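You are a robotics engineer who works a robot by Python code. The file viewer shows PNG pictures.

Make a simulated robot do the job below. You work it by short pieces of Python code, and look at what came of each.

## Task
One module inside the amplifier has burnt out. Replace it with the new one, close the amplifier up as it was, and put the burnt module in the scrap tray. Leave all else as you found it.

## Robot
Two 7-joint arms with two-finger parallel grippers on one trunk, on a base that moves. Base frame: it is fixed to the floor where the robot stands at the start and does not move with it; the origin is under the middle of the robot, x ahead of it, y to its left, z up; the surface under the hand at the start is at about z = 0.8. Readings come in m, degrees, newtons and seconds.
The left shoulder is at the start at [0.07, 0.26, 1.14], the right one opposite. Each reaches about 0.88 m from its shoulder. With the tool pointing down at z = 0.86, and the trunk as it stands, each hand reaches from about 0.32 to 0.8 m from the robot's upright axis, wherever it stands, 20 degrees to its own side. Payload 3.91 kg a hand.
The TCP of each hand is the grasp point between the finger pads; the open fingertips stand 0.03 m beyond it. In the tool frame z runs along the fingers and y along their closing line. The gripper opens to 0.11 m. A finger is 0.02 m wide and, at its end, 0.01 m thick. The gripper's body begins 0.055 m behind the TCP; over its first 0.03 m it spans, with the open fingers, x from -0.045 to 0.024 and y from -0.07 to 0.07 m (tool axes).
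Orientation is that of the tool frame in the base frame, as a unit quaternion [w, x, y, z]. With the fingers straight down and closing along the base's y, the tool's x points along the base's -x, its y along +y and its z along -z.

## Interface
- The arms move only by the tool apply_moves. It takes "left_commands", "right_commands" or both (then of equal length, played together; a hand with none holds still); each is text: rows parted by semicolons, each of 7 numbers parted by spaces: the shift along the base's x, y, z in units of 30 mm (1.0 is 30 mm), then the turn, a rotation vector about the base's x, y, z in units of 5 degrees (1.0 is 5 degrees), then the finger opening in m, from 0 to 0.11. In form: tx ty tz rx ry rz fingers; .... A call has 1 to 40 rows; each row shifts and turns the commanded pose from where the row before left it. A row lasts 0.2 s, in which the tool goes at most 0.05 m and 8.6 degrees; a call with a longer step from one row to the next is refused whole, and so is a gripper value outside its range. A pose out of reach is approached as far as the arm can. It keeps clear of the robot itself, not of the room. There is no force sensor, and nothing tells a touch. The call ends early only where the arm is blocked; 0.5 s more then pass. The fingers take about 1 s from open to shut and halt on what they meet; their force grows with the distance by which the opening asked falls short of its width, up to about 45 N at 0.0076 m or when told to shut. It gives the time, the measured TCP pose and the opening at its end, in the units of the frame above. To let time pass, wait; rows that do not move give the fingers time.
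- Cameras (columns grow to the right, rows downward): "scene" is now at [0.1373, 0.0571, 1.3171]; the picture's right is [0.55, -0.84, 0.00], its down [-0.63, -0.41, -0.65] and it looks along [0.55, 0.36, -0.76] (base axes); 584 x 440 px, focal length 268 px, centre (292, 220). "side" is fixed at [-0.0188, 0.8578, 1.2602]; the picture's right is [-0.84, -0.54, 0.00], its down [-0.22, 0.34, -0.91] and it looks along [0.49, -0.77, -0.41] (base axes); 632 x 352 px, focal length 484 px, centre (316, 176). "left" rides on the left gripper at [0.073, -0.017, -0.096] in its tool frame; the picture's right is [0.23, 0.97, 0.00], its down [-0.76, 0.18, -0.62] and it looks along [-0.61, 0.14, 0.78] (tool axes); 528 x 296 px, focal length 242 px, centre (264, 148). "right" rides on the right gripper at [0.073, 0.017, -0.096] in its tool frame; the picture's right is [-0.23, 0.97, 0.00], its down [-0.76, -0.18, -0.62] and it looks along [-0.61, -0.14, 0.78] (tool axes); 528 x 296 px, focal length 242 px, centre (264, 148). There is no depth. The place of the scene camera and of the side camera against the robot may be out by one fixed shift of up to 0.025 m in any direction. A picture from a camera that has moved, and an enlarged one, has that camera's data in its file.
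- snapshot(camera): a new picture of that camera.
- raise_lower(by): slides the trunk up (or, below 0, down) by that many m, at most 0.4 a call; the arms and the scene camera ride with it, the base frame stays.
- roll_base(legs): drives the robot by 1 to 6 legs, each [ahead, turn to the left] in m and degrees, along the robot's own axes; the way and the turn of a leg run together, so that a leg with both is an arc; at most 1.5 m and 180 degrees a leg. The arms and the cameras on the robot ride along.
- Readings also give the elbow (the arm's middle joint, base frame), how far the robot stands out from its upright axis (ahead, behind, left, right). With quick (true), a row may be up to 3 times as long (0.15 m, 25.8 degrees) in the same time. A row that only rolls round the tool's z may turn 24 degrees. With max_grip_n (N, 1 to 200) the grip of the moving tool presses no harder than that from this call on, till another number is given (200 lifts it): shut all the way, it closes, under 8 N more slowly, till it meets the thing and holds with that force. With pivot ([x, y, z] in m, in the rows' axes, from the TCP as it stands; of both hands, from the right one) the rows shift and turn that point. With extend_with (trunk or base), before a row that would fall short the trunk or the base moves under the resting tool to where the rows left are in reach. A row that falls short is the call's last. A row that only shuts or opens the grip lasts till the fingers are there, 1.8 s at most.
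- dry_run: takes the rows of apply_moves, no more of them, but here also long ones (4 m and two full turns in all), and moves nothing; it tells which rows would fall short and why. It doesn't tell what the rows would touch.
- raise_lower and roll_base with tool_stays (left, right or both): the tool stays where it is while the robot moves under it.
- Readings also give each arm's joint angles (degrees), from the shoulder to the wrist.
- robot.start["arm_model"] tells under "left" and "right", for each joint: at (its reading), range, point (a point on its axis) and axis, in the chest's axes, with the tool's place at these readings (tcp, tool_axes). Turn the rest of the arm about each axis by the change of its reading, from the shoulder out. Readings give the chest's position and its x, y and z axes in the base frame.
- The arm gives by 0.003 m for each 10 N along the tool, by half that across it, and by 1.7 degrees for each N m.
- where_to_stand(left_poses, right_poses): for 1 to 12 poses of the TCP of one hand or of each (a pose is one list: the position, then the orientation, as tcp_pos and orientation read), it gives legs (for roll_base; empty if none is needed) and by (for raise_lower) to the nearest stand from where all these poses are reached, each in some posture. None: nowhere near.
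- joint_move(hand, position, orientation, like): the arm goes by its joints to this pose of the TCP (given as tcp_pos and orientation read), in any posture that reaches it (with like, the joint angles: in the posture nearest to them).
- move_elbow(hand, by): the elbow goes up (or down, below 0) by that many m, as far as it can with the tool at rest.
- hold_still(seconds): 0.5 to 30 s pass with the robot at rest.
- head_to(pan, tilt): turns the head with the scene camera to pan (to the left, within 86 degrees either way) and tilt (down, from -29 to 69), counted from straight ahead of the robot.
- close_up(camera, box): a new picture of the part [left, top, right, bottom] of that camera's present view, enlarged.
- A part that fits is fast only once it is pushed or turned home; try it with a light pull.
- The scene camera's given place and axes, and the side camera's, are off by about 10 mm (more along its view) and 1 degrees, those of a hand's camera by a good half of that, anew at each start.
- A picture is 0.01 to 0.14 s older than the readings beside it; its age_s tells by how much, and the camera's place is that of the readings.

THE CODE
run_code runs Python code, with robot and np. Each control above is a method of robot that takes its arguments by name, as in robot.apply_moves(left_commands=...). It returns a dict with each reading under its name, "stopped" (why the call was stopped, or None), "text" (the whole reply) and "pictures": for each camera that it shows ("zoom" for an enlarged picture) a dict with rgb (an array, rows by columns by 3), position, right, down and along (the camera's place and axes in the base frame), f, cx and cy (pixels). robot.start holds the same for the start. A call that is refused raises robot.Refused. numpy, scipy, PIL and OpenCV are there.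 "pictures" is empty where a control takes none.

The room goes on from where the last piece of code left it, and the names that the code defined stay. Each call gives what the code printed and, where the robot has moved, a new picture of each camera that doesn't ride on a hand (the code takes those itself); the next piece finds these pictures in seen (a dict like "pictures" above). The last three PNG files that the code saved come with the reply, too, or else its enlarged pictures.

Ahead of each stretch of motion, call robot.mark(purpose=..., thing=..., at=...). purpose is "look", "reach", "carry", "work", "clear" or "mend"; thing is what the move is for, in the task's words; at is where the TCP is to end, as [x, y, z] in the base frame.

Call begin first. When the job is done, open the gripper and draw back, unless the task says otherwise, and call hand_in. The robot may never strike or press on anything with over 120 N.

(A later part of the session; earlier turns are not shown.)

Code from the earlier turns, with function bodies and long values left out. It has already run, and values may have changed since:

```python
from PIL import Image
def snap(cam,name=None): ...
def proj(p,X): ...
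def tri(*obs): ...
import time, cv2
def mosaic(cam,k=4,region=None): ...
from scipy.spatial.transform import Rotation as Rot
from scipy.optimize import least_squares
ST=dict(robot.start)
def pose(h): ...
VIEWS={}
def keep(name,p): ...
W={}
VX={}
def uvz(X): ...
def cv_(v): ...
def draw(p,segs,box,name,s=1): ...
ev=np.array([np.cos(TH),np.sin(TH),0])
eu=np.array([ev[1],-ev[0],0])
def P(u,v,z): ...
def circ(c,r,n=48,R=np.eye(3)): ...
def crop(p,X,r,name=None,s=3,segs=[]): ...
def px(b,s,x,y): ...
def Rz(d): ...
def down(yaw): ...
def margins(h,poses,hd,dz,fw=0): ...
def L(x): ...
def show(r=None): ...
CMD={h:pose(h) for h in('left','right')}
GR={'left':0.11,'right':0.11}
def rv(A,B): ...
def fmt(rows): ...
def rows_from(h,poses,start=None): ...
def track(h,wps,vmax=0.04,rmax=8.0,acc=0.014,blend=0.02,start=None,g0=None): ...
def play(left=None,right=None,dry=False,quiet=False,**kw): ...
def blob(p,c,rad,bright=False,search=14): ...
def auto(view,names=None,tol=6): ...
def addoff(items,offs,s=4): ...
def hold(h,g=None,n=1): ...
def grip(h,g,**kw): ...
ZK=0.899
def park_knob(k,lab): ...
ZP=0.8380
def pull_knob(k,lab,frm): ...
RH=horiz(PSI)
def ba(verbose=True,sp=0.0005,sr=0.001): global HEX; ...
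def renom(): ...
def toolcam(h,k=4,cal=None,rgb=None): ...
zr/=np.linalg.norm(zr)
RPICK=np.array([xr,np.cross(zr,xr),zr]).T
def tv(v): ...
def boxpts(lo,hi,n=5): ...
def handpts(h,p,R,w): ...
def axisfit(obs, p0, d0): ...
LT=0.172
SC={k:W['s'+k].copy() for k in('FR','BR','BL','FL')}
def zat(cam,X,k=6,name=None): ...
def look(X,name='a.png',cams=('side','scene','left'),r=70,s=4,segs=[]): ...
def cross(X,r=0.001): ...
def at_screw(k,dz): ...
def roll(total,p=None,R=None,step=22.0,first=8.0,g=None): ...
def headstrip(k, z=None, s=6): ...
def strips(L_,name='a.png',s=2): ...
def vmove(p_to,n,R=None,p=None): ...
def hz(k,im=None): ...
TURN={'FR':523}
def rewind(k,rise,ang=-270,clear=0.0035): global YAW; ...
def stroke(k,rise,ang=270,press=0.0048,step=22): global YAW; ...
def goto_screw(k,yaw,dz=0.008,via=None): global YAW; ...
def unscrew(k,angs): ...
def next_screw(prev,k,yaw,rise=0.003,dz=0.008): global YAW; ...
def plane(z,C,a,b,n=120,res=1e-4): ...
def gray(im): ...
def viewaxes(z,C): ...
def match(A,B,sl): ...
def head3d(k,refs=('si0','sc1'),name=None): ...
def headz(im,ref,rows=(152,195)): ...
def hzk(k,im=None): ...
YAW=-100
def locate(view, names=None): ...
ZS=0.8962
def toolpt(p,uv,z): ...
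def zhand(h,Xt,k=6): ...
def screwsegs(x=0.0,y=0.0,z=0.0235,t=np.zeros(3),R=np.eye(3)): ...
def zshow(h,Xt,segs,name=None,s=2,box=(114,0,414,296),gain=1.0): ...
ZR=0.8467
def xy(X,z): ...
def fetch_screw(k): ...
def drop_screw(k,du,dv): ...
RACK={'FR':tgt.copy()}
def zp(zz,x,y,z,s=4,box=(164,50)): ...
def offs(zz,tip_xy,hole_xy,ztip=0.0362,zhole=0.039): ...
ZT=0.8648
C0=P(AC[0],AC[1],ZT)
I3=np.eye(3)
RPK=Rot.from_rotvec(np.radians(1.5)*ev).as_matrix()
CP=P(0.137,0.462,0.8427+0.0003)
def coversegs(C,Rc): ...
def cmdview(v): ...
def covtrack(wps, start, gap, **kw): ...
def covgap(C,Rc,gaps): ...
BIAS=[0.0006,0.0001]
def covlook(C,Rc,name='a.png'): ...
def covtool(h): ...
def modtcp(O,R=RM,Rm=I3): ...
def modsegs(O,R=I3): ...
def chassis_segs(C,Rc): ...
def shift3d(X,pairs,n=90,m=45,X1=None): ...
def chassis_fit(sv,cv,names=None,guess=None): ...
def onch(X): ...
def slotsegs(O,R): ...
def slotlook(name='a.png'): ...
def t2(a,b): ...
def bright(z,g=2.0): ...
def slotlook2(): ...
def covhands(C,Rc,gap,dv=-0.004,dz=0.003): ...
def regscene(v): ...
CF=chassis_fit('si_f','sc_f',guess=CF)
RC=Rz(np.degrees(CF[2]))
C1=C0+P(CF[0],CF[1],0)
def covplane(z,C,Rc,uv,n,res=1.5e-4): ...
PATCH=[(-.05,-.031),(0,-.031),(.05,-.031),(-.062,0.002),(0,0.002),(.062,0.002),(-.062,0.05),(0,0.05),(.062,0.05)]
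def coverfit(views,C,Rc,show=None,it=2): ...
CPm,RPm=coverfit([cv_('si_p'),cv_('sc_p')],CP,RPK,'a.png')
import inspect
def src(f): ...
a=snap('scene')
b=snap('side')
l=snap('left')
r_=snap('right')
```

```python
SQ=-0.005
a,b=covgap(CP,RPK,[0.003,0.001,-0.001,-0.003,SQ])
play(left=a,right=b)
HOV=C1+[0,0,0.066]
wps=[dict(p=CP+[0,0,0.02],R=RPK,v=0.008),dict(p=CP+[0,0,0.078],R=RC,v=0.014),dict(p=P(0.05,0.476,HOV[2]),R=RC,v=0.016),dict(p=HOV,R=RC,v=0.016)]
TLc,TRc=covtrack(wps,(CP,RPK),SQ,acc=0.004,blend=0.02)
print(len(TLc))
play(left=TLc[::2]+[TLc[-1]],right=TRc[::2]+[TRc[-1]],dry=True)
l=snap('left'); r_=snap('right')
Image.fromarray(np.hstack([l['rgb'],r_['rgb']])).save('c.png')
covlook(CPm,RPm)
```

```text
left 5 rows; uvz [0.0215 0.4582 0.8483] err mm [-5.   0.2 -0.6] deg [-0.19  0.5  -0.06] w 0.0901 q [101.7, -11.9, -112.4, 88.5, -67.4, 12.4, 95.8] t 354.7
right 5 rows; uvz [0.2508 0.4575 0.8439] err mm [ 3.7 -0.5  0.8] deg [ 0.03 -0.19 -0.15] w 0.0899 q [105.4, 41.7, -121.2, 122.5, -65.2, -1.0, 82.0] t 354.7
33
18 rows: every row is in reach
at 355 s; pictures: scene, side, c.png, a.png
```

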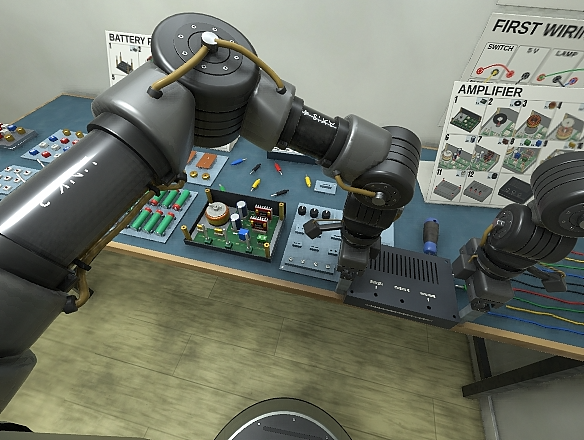

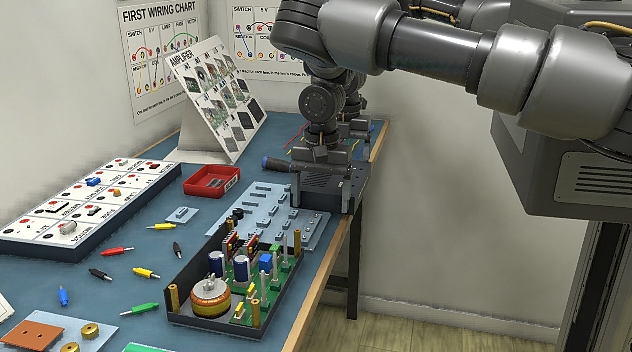

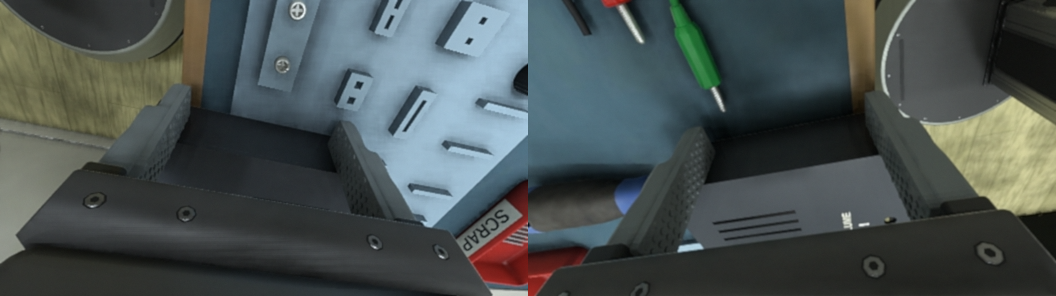

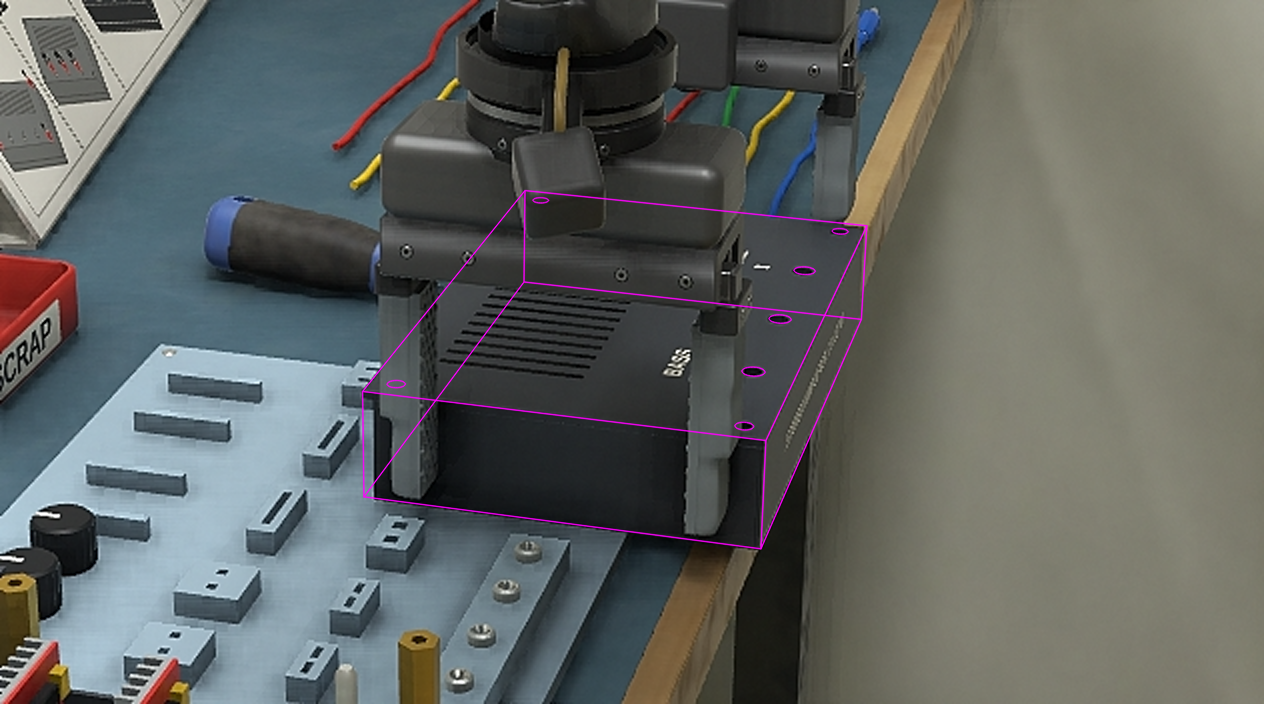

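```python
keep('Lc2',mosaic('left',2)); keep('Rc2',mosaic('right',2))
robot.mark(purpose='carry',thing='cover',at=L(covhands(C1,RC,SQ)[0][0]))
play(left=TLc,right=TRc)
keep('si_h',mosaic('side',6,(158,175,340,352))); keep('sc_h',mosaic('scene',6,(170,160,365,290)))
try: regscene('sc_h')
except Exception as e: print('reg',e)
Ch,Rh=coverfit([cv_('si_h'),cv_('sc_h')],HOV,RC,show='b.png')
print('off mm',np.round(uvz(Ch-HOV)*1000,2))
covlook(Ch,Rh)
l=snap('left'); r_=snap('right')
Image.fromarray(np.hstack([l['rgb'],r_['rgb']])).save('c.png')
```

```text
left 33 rows; uvz [-0.3618  0.5124  0.933 ] err mm [-6.4  0.4 -0.8] deg [0.12 0.23 0.11] w 0.09 q [115.8, 37.4, -123.0, 100.0, -70.4, 16.7, 55.4] t 361.7
right 33 rows; uvz [-0.1318  0.5133  0.9334] err mm [ 2.9  1.1 -0.4] deg [-0.35 -0.68  0.11] w 0.0899 q [109.6, -18.1, -113.5, 66.6, -70.4, 29.1, 89.9] t 361.7
sc_h median shift [0.1679 0.1216] 8 of 9
patches [5, 7] rms 0.08 mm C [-0.2464  0.5152  0.9302] rot uvz deg [-0.604   0.0019 -0.0346]
off mm [-1.51 -0.98 -0.62]
at 362 s; pictures: scene, side, b.png, a.png, c.png
```

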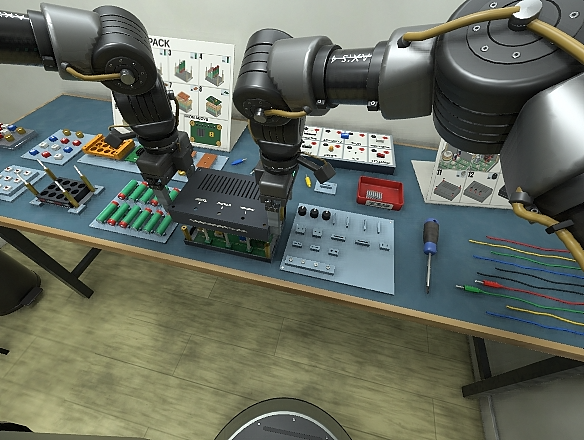

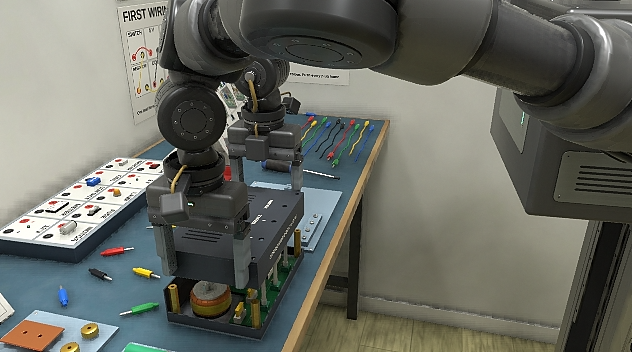

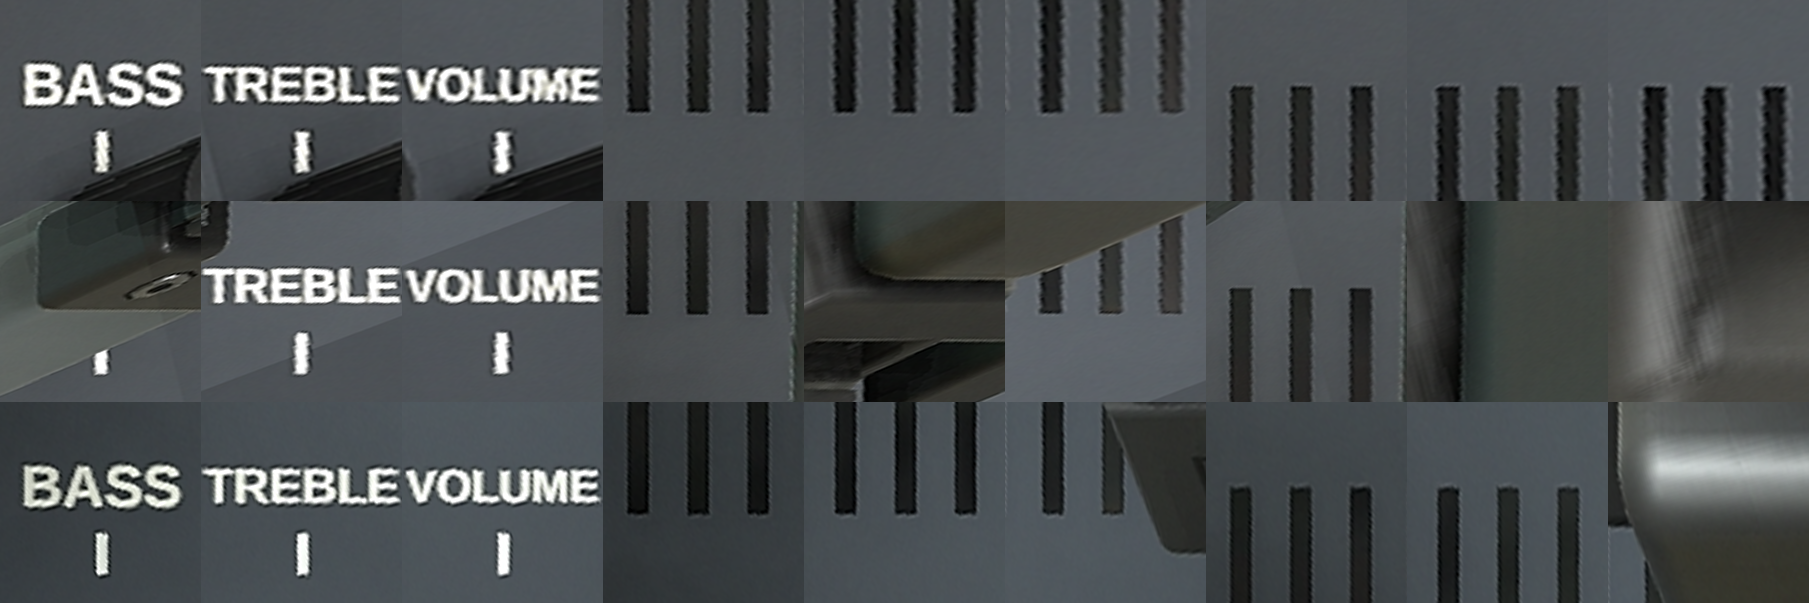

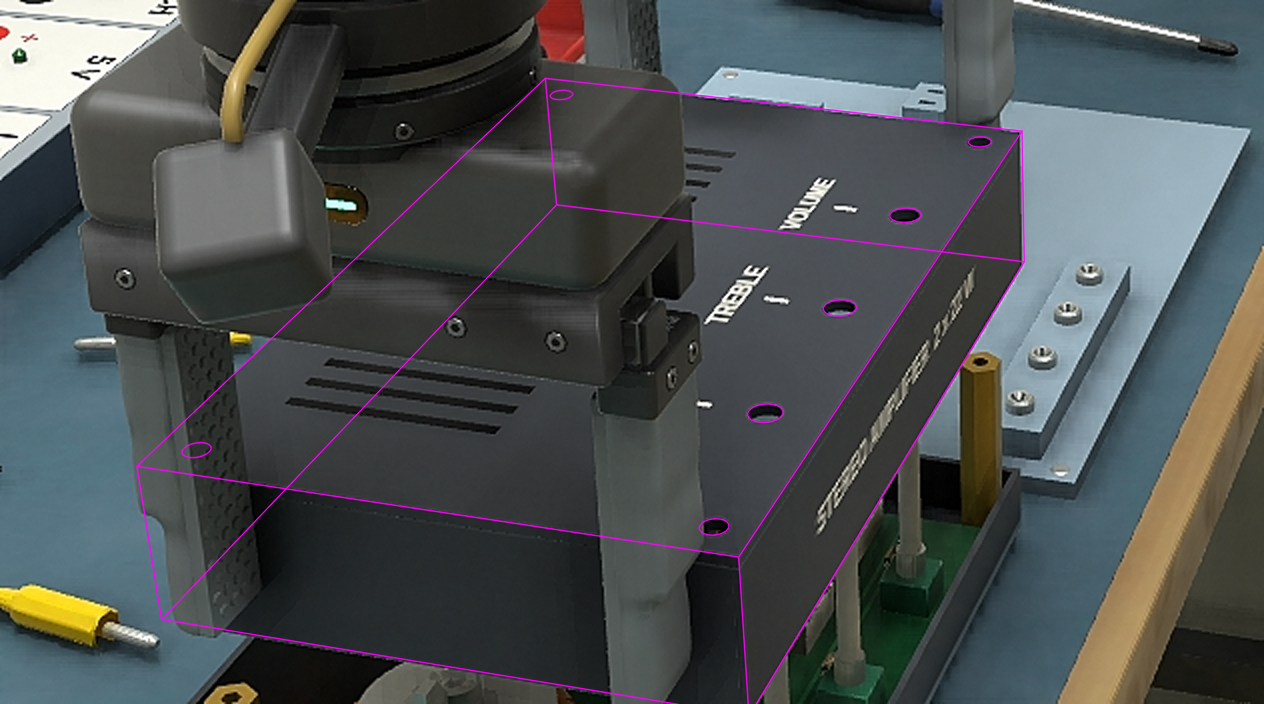

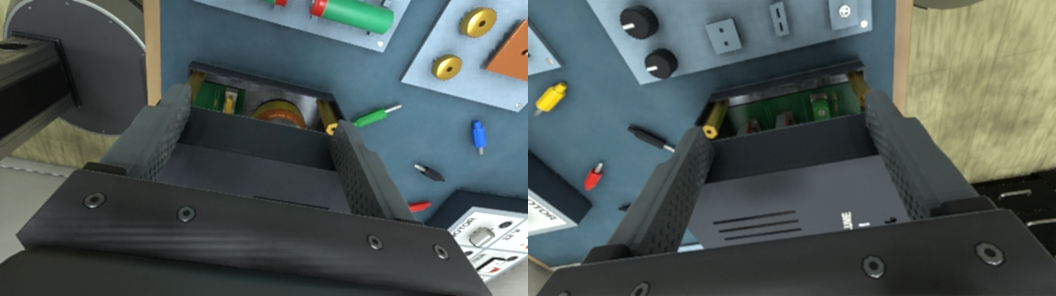

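```python
CC=(HOV.copy(),RC.copy())   # commanded cover pose
def covgo(ztop,Cm,Rm,v=0.006,pre=0.3):
    global CC
    d=Cm-CC[0]; dR=Rm@CC[1].T
    Rn=dR.T@RC; T=C1.copy(); T[2]=ztop; Cn=T-d
    mid=Cn.copy(); mid[2]=CC[0][2]+(Cn[2]-CC[0][2])*pre
    a,b=covtrack([dict(p=mid,R=Rn,v=v),dict(p=Cn,R=Rn,v=v)],CC,SQ,acc=0.003,blend=0.002)
    CC=(Cn,Rn); play(left=a,right=b)
def covmeas(tag,ztop,guess=None):
    T=C1.copy(); T[2]=ztop
    keep('si_'+tag,mosaic('side',6,(158,175,340,352))); keep('sc_'+tag,mosaic('scene',6,(170,160,365,290)))
    try: regscene('sc_'+tag)
    except Exception as e: print('reg',e)
    Cm,Rm=coverfit([cv_('si_'+tag),cv_('sc_'+tag)],T,RC,show='b.png')
    print('off mm',np.round(uvz(Cm-T)*1000,2)); covlook(Cm,Rm)
    l=snap('left'); r_=snap('right'); Image.fromarray(np.hstack([l['rgb'],r_['rgb']])).save('c.png')
    return Cm,Rm
covgo(0.906,Ch,Rh,v=0.007,pre=0.6)
Ch,Rh=covmeas('h2',0.906)
```

```text
left 4 rows; uvz [-0.3608  0.514   0.9073] err mm [-6.9  1.2 -2.3] deg [-0.14  0.34  0.03] w 0.09 q [112.7, 37.4, -123.1, 99.9, -68.6, 13.8, 55.8] t 362.9
right 4 rows; uvz [-0.1308  0.5147  0.9094] err mm [ 2.5  1.3 -0.2] deg [-0.45 -0.6   0.12] w 0.0903 q [107.0, -17.8, -114.2, 67.3, -69.0, 25.8, 90.5] t 362.9
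sc_h2 median shift [0.1764 0.0675] 8 of 9
patches [3, 7] rms 0.06 mm C [-0.2449  0.5163  0.9054] rot uvz deg [-0.1554 -0.2049  0.1114]
off mm [-0.06  0.1  -0.6 ]
at 363 s; pictures: scene, side, b.png, a.png, c.png
```

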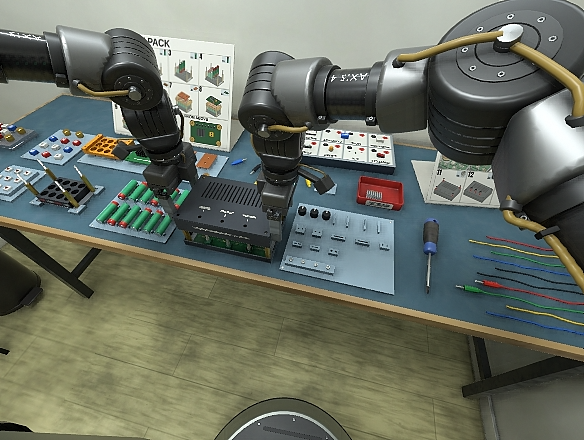

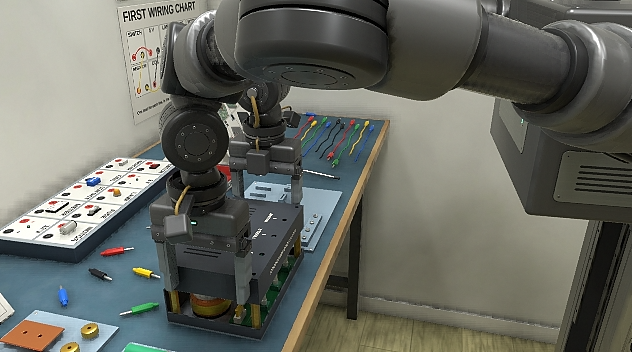

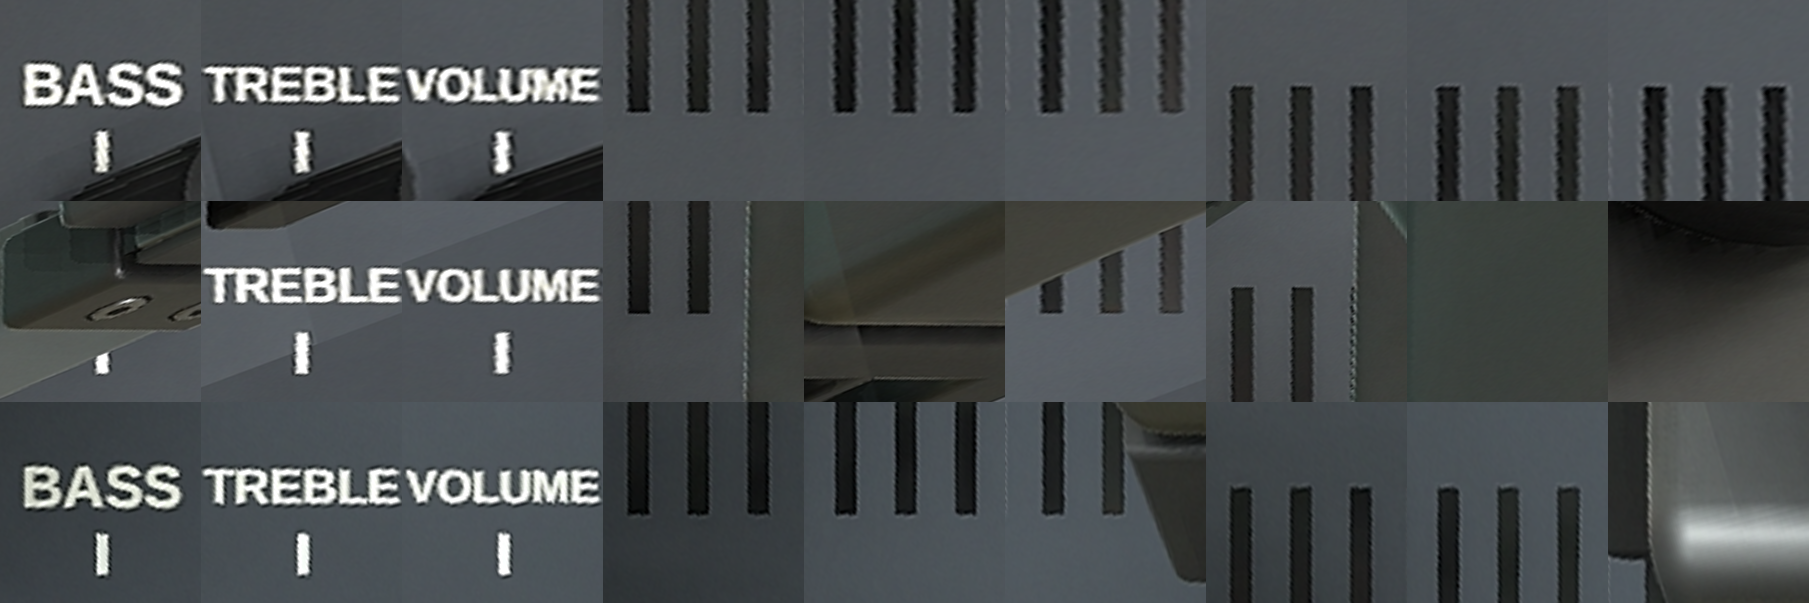

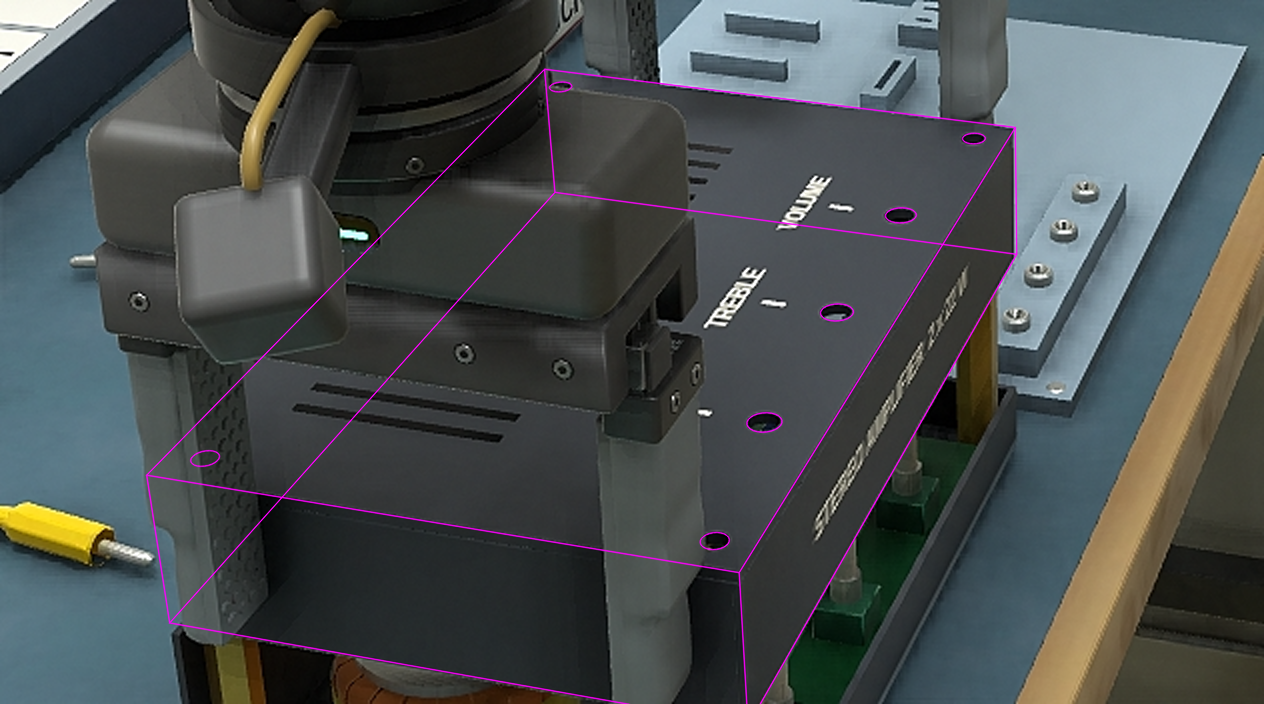

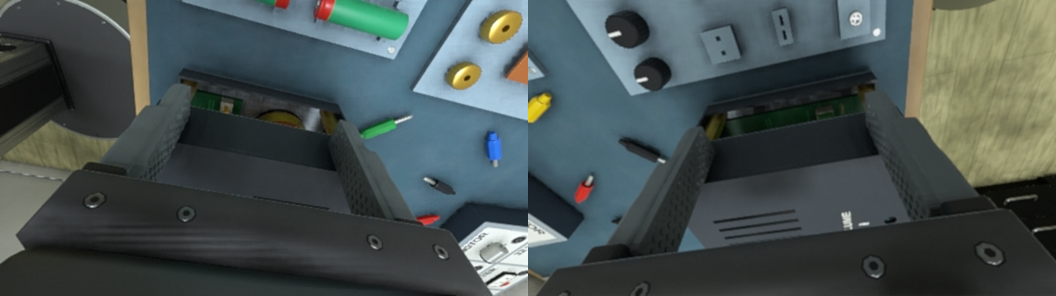

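```python
covgo(0.8805,Ch,Rh,v=0.004,pre=0.1)
Ch,Rh=covmeas('h3',0.8805)
```

```text
left 7 rows; uvz [-0.3599  0.5128  0.8838] err mm [-6.1 -0.  -1.3] deg [-0.21  0.2   0.09] w 0.09 q [109.9, 37.4, -123.3, 99.5, -66.9, 11.3, 55.9] t 364.8
right 7 rows; uvz [-0.1307  0.5137  0.8824] err mm [ 2.5  0.5 -1.9] deg [-0.26 -0.69  0.17] w 0.0903 q [104.8, -18.2, -116.4, 67.6, -66.4, 24.0, 91.6] t 364.8
sc_h3 median shift [0.2081 0.0558] 9 of 9
patches [3, 7] rms 0.07 mm C [-0.2451  0.5163  0.8805] rot uvz deg [-0.093   0.4292  0.1127]
off mm [-0.2   0.14  0.02]
at 365 s; pictures: scene, side, b.png, a.png, c.png
```

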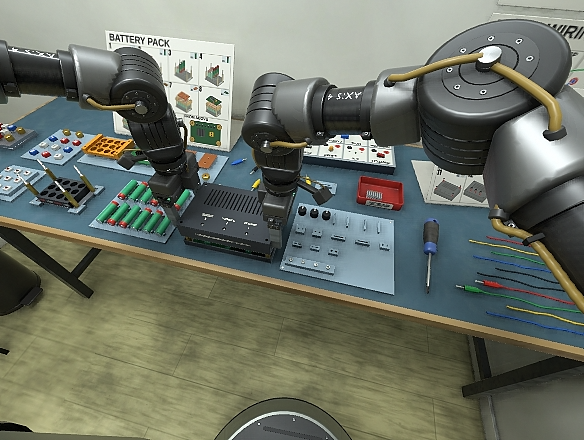

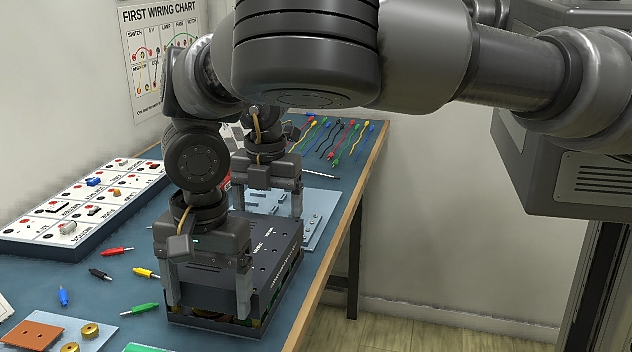

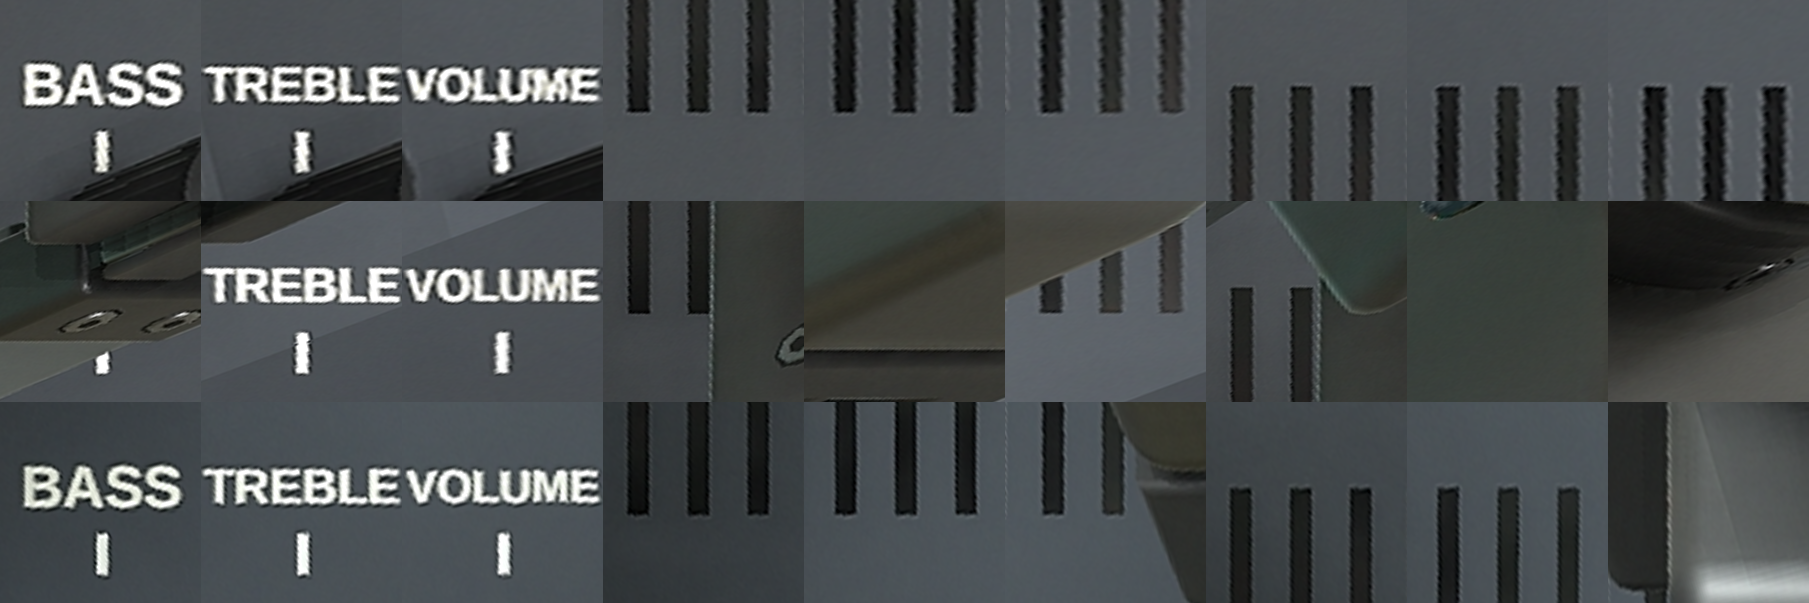

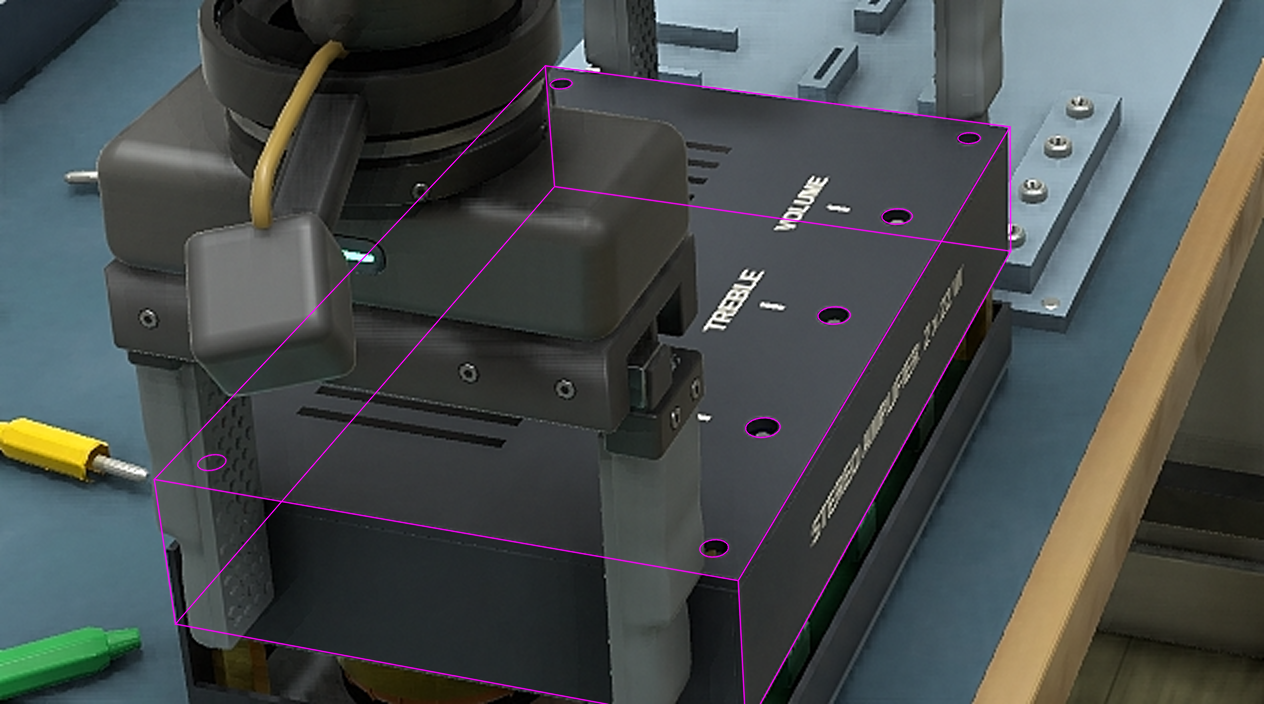

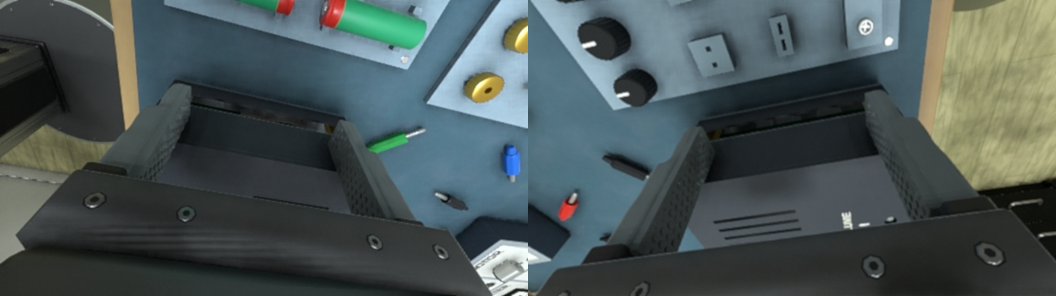

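```python
Rhalf=Rot.from_rotvec(0.5*Rot.from_matrix(Rh@RC.T).as_rotvec()).as_matrix()@RC
covgo(ZT-0.0015,Ch,Rhalf,v=0.003,pre=0.1)
Ch,Rh=covmeas('h4',ZT)
```

```text
left 6 rows; uvz [-0.36    0.5135  0.8666] err mm [-6.4  0.7 -0.8] deg [-0.16  0.49 -0.04] w 0.09 q [107.8, 37.2, -123.5, 98.8, -65.7, 9.8, 55.3] t 366.2
right 6 rows; uvz [-0.1307  0.5139  0.868 ] err mm [2.3 1.  0.5] deg [-0.21 -0.41  0.11] w 0.0903 q [103.0, -18.3, -117.0, 67.2, -65.8, 22.6, 91.8] t 366.2
sc_h4 median shift [ 0.0975 -0.0387] 9 of 9
patches [3, 7] rms 0.07 mm C [-0.2447  0.5162  0.8649] rot uvz deg [-0.1007 -0.0055 -0.1269]
off mm [0.11 0.1  0.07]
at 366 s; pictures: scene, side, b.png, a.png, c.png
```

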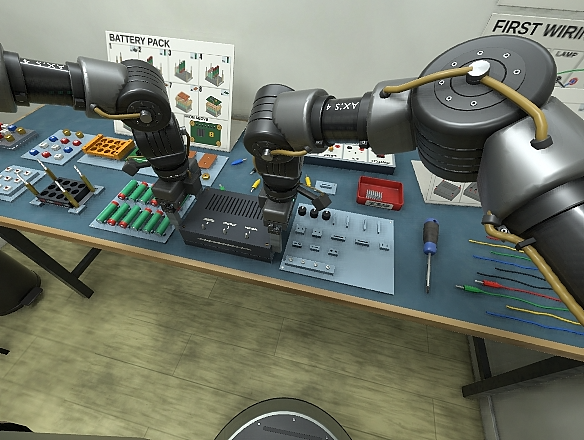

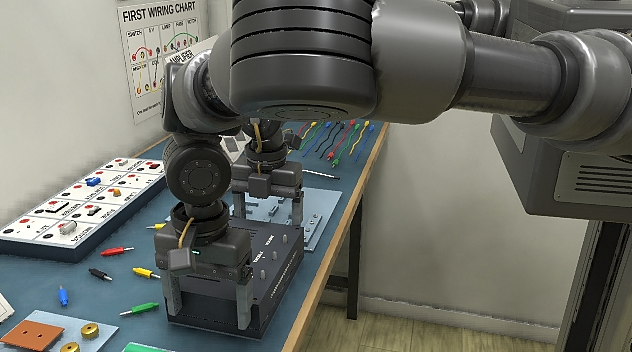

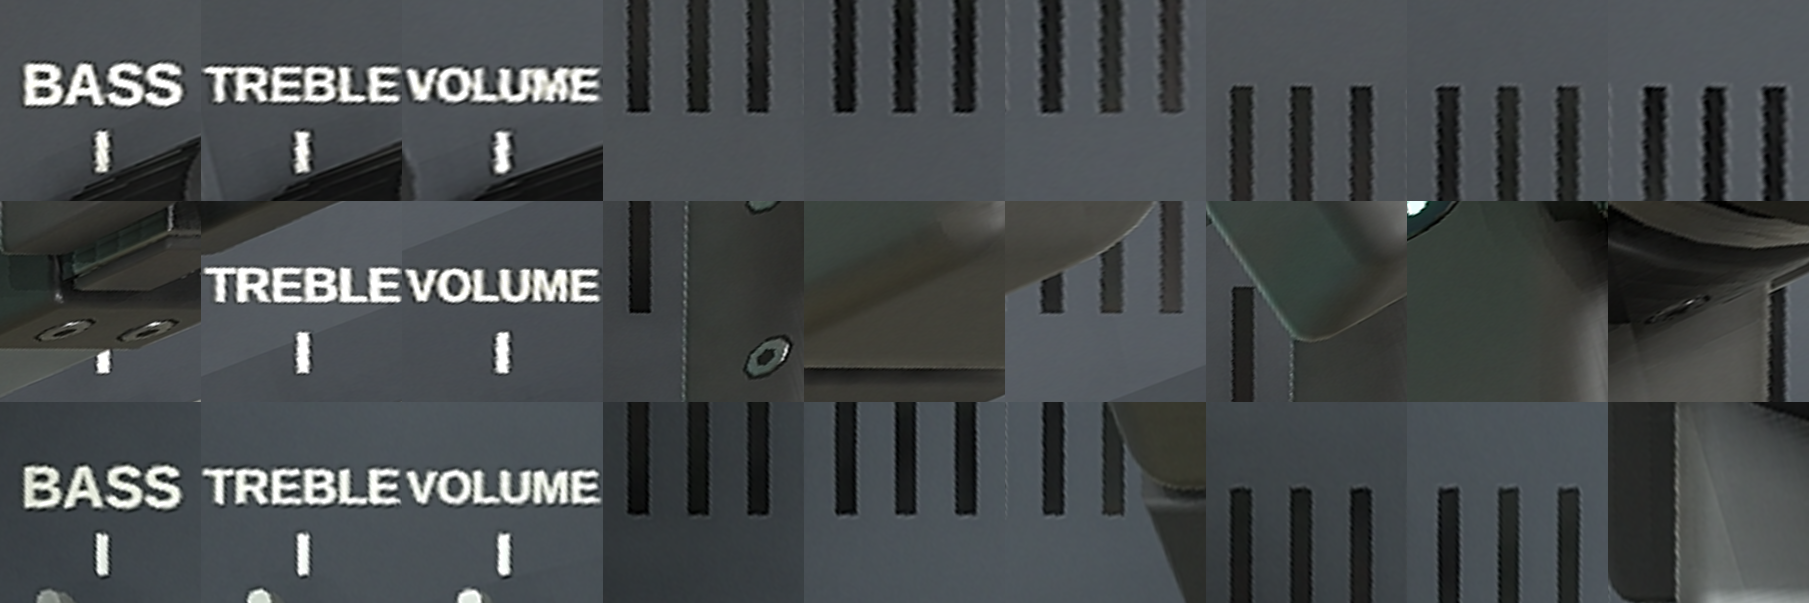

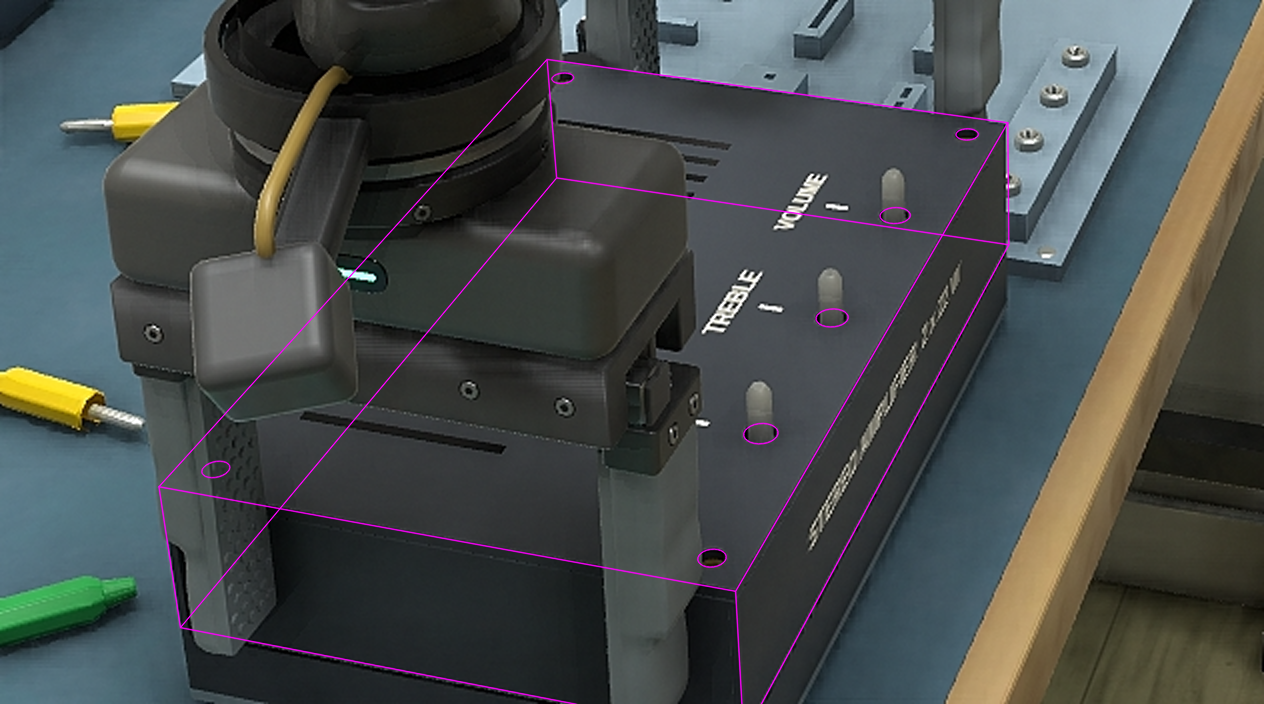

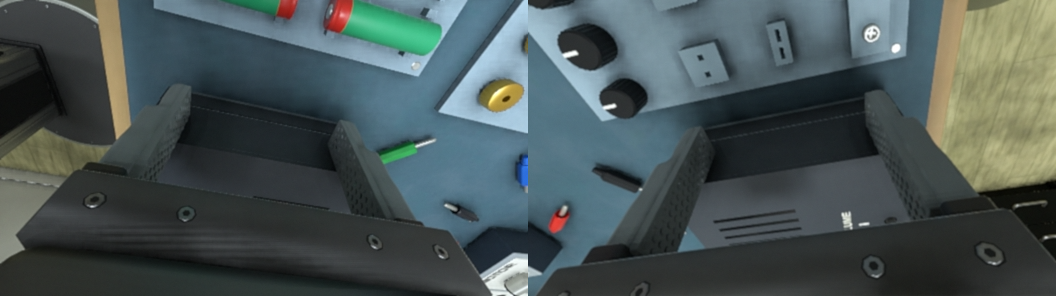

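```python
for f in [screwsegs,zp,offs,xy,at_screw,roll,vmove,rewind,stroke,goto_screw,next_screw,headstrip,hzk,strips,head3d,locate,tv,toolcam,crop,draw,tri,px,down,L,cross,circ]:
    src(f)
for k in ['PPICK','PRE','PH1','PH2','RWAIT','HO','COR','JN']:
    try: print(k,uvz(globals()[k]))
    except Exception as e: print(k,e)
print('RACK',{k:uvz(v) for k,v in RACK.items()}); print('SC',{k:uvz(v) for k,v in SC.items()}); print({k:uvz(W[k]) for k in('h1','h2','h3','h4')})
print(ZR,ZS,ZK,ZP,LT,YAW,TURN,zr,RPICK,RH)
print(list(VIEWS.keys()))
```

```text
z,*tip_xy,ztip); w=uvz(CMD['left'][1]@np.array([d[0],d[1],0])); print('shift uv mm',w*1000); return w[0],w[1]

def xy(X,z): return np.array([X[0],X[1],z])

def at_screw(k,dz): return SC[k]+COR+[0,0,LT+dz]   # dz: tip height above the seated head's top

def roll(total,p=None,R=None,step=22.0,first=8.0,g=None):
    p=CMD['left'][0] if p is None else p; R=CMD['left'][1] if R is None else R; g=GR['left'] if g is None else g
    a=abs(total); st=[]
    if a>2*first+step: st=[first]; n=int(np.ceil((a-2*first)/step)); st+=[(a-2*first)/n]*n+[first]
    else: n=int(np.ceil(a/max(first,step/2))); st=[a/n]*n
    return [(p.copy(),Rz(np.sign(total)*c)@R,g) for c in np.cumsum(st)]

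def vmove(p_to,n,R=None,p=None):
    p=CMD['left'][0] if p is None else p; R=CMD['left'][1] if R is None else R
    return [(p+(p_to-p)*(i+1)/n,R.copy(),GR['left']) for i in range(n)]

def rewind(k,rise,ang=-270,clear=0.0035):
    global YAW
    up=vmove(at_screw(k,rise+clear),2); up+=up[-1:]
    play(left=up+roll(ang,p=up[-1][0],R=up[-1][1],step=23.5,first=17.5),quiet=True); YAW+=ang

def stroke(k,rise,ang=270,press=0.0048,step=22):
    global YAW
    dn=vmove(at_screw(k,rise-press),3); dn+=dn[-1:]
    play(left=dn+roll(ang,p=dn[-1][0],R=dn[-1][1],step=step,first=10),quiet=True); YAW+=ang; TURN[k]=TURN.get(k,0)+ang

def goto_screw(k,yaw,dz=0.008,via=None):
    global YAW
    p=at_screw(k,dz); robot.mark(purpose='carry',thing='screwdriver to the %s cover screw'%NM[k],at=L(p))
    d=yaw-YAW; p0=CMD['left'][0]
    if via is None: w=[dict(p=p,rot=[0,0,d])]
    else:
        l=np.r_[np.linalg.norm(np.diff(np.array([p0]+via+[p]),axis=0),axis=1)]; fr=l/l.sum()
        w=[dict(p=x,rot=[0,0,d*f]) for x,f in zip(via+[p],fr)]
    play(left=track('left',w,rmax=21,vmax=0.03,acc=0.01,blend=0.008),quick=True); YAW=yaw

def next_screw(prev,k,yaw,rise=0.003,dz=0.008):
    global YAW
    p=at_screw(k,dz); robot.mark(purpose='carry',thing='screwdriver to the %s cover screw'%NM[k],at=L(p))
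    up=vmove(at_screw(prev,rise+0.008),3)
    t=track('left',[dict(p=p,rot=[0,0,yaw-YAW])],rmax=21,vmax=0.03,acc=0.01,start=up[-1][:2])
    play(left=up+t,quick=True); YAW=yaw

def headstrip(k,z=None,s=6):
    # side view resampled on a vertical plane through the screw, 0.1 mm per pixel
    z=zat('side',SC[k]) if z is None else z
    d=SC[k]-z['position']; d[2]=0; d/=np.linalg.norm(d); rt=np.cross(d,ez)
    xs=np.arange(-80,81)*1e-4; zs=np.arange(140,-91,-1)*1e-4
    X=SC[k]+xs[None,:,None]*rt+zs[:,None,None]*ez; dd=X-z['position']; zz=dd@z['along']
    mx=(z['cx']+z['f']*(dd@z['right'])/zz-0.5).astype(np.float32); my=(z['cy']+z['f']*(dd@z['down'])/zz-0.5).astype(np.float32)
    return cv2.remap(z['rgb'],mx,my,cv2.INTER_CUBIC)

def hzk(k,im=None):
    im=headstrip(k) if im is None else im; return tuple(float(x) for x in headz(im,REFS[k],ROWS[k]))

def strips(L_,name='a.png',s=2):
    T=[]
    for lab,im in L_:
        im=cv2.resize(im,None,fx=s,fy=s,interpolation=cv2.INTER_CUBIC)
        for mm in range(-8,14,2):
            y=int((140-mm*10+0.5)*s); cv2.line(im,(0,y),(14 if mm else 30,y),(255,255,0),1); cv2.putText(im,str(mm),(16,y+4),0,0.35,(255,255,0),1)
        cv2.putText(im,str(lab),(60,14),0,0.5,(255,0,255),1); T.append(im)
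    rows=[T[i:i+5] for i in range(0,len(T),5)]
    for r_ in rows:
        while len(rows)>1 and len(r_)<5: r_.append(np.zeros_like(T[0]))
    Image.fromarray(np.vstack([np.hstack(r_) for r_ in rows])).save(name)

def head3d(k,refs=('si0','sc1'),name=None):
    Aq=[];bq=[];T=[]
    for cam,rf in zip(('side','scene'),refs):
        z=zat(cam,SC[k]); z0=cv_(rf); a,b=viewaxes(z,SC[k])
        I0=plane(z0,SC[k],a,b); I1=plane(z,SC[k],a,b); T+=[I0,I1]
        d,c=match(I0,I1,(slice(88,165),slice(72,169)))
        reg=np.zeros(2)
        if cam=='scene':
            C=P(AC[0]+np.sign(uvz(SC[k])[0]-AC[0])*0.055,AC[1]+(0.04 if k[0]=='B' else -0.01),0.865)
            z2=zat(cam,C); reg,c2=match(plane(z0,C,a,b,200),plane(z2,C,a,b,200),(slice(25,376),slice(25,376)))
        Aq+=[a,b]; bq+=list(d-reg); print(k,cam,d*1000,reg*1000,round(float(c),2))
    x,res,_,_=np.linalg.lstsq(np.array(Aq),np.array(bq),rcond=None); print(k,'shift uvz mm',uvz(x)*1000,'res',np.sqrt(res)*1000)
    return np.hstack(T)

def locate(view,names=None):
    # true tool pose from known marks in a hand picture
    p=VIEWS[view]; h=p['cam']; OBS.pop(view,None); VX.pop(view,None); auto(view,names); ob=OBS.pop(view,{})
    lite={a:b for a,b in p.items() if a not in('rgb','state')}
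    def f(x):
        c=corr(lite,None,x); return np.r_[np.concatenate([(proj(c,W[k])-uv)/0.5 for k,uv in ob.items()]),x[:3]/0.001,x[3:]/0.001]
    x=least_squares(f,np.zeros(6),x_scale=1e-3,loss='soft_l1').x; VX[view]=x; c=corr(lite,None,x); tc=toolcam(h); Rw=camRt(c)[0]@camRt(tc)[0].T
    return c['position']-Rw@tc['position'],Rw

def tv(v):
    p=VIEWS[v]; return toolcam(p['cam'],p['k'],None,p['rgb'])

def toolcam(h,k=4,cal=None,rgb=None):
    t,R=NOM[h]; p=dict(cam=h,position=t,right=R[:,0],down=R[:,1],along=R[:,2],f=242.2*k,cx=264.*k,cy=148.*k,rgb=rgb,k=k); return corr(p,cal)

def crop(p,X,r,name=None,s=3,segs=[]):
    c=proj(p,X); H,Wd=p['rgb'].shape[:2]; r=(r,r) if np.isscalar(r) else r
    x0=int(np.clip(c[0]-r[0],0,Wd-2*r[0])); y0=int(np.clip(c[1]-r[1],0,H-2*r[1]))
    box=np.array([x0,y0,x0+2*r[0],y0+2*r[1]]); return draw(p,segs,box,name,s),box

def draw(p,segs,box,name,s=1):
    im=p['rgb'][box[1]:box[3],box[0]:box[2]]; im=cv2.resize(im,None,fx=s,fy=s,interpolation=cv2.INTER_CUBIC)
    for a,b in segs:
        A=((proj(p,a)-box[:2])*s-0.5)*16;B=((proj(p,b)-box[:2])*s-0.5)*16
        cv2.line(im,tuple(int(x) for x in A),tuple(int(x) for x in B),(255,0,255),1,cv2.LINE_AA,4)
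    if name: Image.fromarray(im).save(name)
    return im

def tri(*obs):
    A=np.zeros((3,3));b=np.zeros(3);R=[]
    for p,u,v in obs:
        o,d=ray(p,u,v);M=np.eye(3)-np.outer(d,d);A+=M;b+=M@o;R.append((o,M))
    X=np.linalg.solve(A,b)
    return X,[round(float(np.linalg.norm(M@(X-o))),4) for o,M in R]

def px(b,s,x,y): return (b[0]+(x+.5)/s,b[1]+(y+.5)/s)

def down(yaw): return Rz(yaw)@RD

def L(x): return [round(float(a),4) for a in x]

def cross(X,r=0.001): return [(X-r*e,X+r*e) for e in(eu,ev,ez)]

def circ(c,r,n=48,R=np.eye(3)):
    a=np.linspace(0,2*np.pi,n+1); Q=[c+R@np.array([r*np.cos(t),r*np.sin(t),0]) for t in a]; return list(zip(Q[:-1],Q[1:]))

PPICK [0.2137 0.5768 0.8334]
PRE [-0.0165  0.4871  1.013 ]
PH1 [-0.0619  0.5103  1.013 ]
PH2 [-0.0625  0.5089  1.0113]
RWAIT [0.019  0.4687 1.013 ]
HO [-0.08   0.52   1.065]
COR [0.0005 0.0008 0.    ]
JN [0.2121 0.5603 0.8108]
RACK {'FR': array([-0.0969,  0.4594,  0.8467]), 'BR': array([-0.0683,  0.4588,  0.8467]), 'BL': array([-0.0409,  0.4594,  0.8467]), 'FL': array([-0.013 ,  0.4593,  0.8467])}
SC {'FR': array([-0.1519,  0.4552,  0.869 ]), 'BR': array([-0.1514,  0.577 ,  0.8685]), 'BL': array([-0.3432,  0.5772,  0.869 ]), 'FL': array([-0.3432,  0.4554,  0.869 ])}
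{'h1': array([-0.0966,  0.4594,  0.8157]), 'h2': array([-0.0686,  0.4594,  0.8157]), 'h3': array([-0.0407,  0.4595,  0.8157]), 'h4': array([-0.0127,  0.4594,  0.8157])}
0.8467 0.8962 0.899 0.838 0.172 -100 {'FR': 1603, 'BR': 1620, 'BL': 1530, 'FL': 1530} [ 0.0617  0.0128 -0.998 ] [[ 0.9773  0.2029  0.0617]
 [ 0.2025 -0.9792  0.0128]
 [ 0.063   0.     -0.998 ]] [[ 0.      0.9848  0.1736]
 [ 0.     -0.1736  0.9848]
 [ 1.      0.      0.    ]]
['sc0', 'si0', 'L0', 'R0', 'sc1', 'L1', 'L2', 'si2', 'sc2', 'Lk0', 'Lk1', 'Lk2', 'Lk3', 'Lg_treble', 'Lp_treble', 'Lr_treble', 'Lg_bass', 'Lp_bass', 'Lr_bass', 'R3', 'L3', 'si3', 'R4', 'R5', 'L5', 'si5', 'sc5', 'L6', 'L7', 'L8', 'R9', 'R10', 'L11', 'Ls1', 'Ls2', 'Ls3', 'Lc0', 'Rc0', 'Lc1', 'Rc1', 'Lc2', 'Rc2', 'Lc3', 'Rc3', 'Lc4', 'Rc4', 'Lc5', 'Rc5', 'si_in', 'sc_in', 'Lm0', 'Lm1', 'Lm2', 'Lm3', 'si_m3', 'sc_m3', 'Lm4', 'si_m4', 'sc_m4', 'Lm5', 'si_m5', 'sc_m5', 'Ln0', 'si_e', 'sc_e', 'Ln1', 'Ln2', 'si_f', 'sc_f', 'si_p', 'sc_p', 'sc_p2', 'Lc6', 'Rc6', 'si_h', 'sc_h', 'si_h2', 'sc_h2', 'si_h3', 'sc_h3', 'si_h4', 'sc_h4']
at 366 s; pictures: none, as the robot has not moved
```

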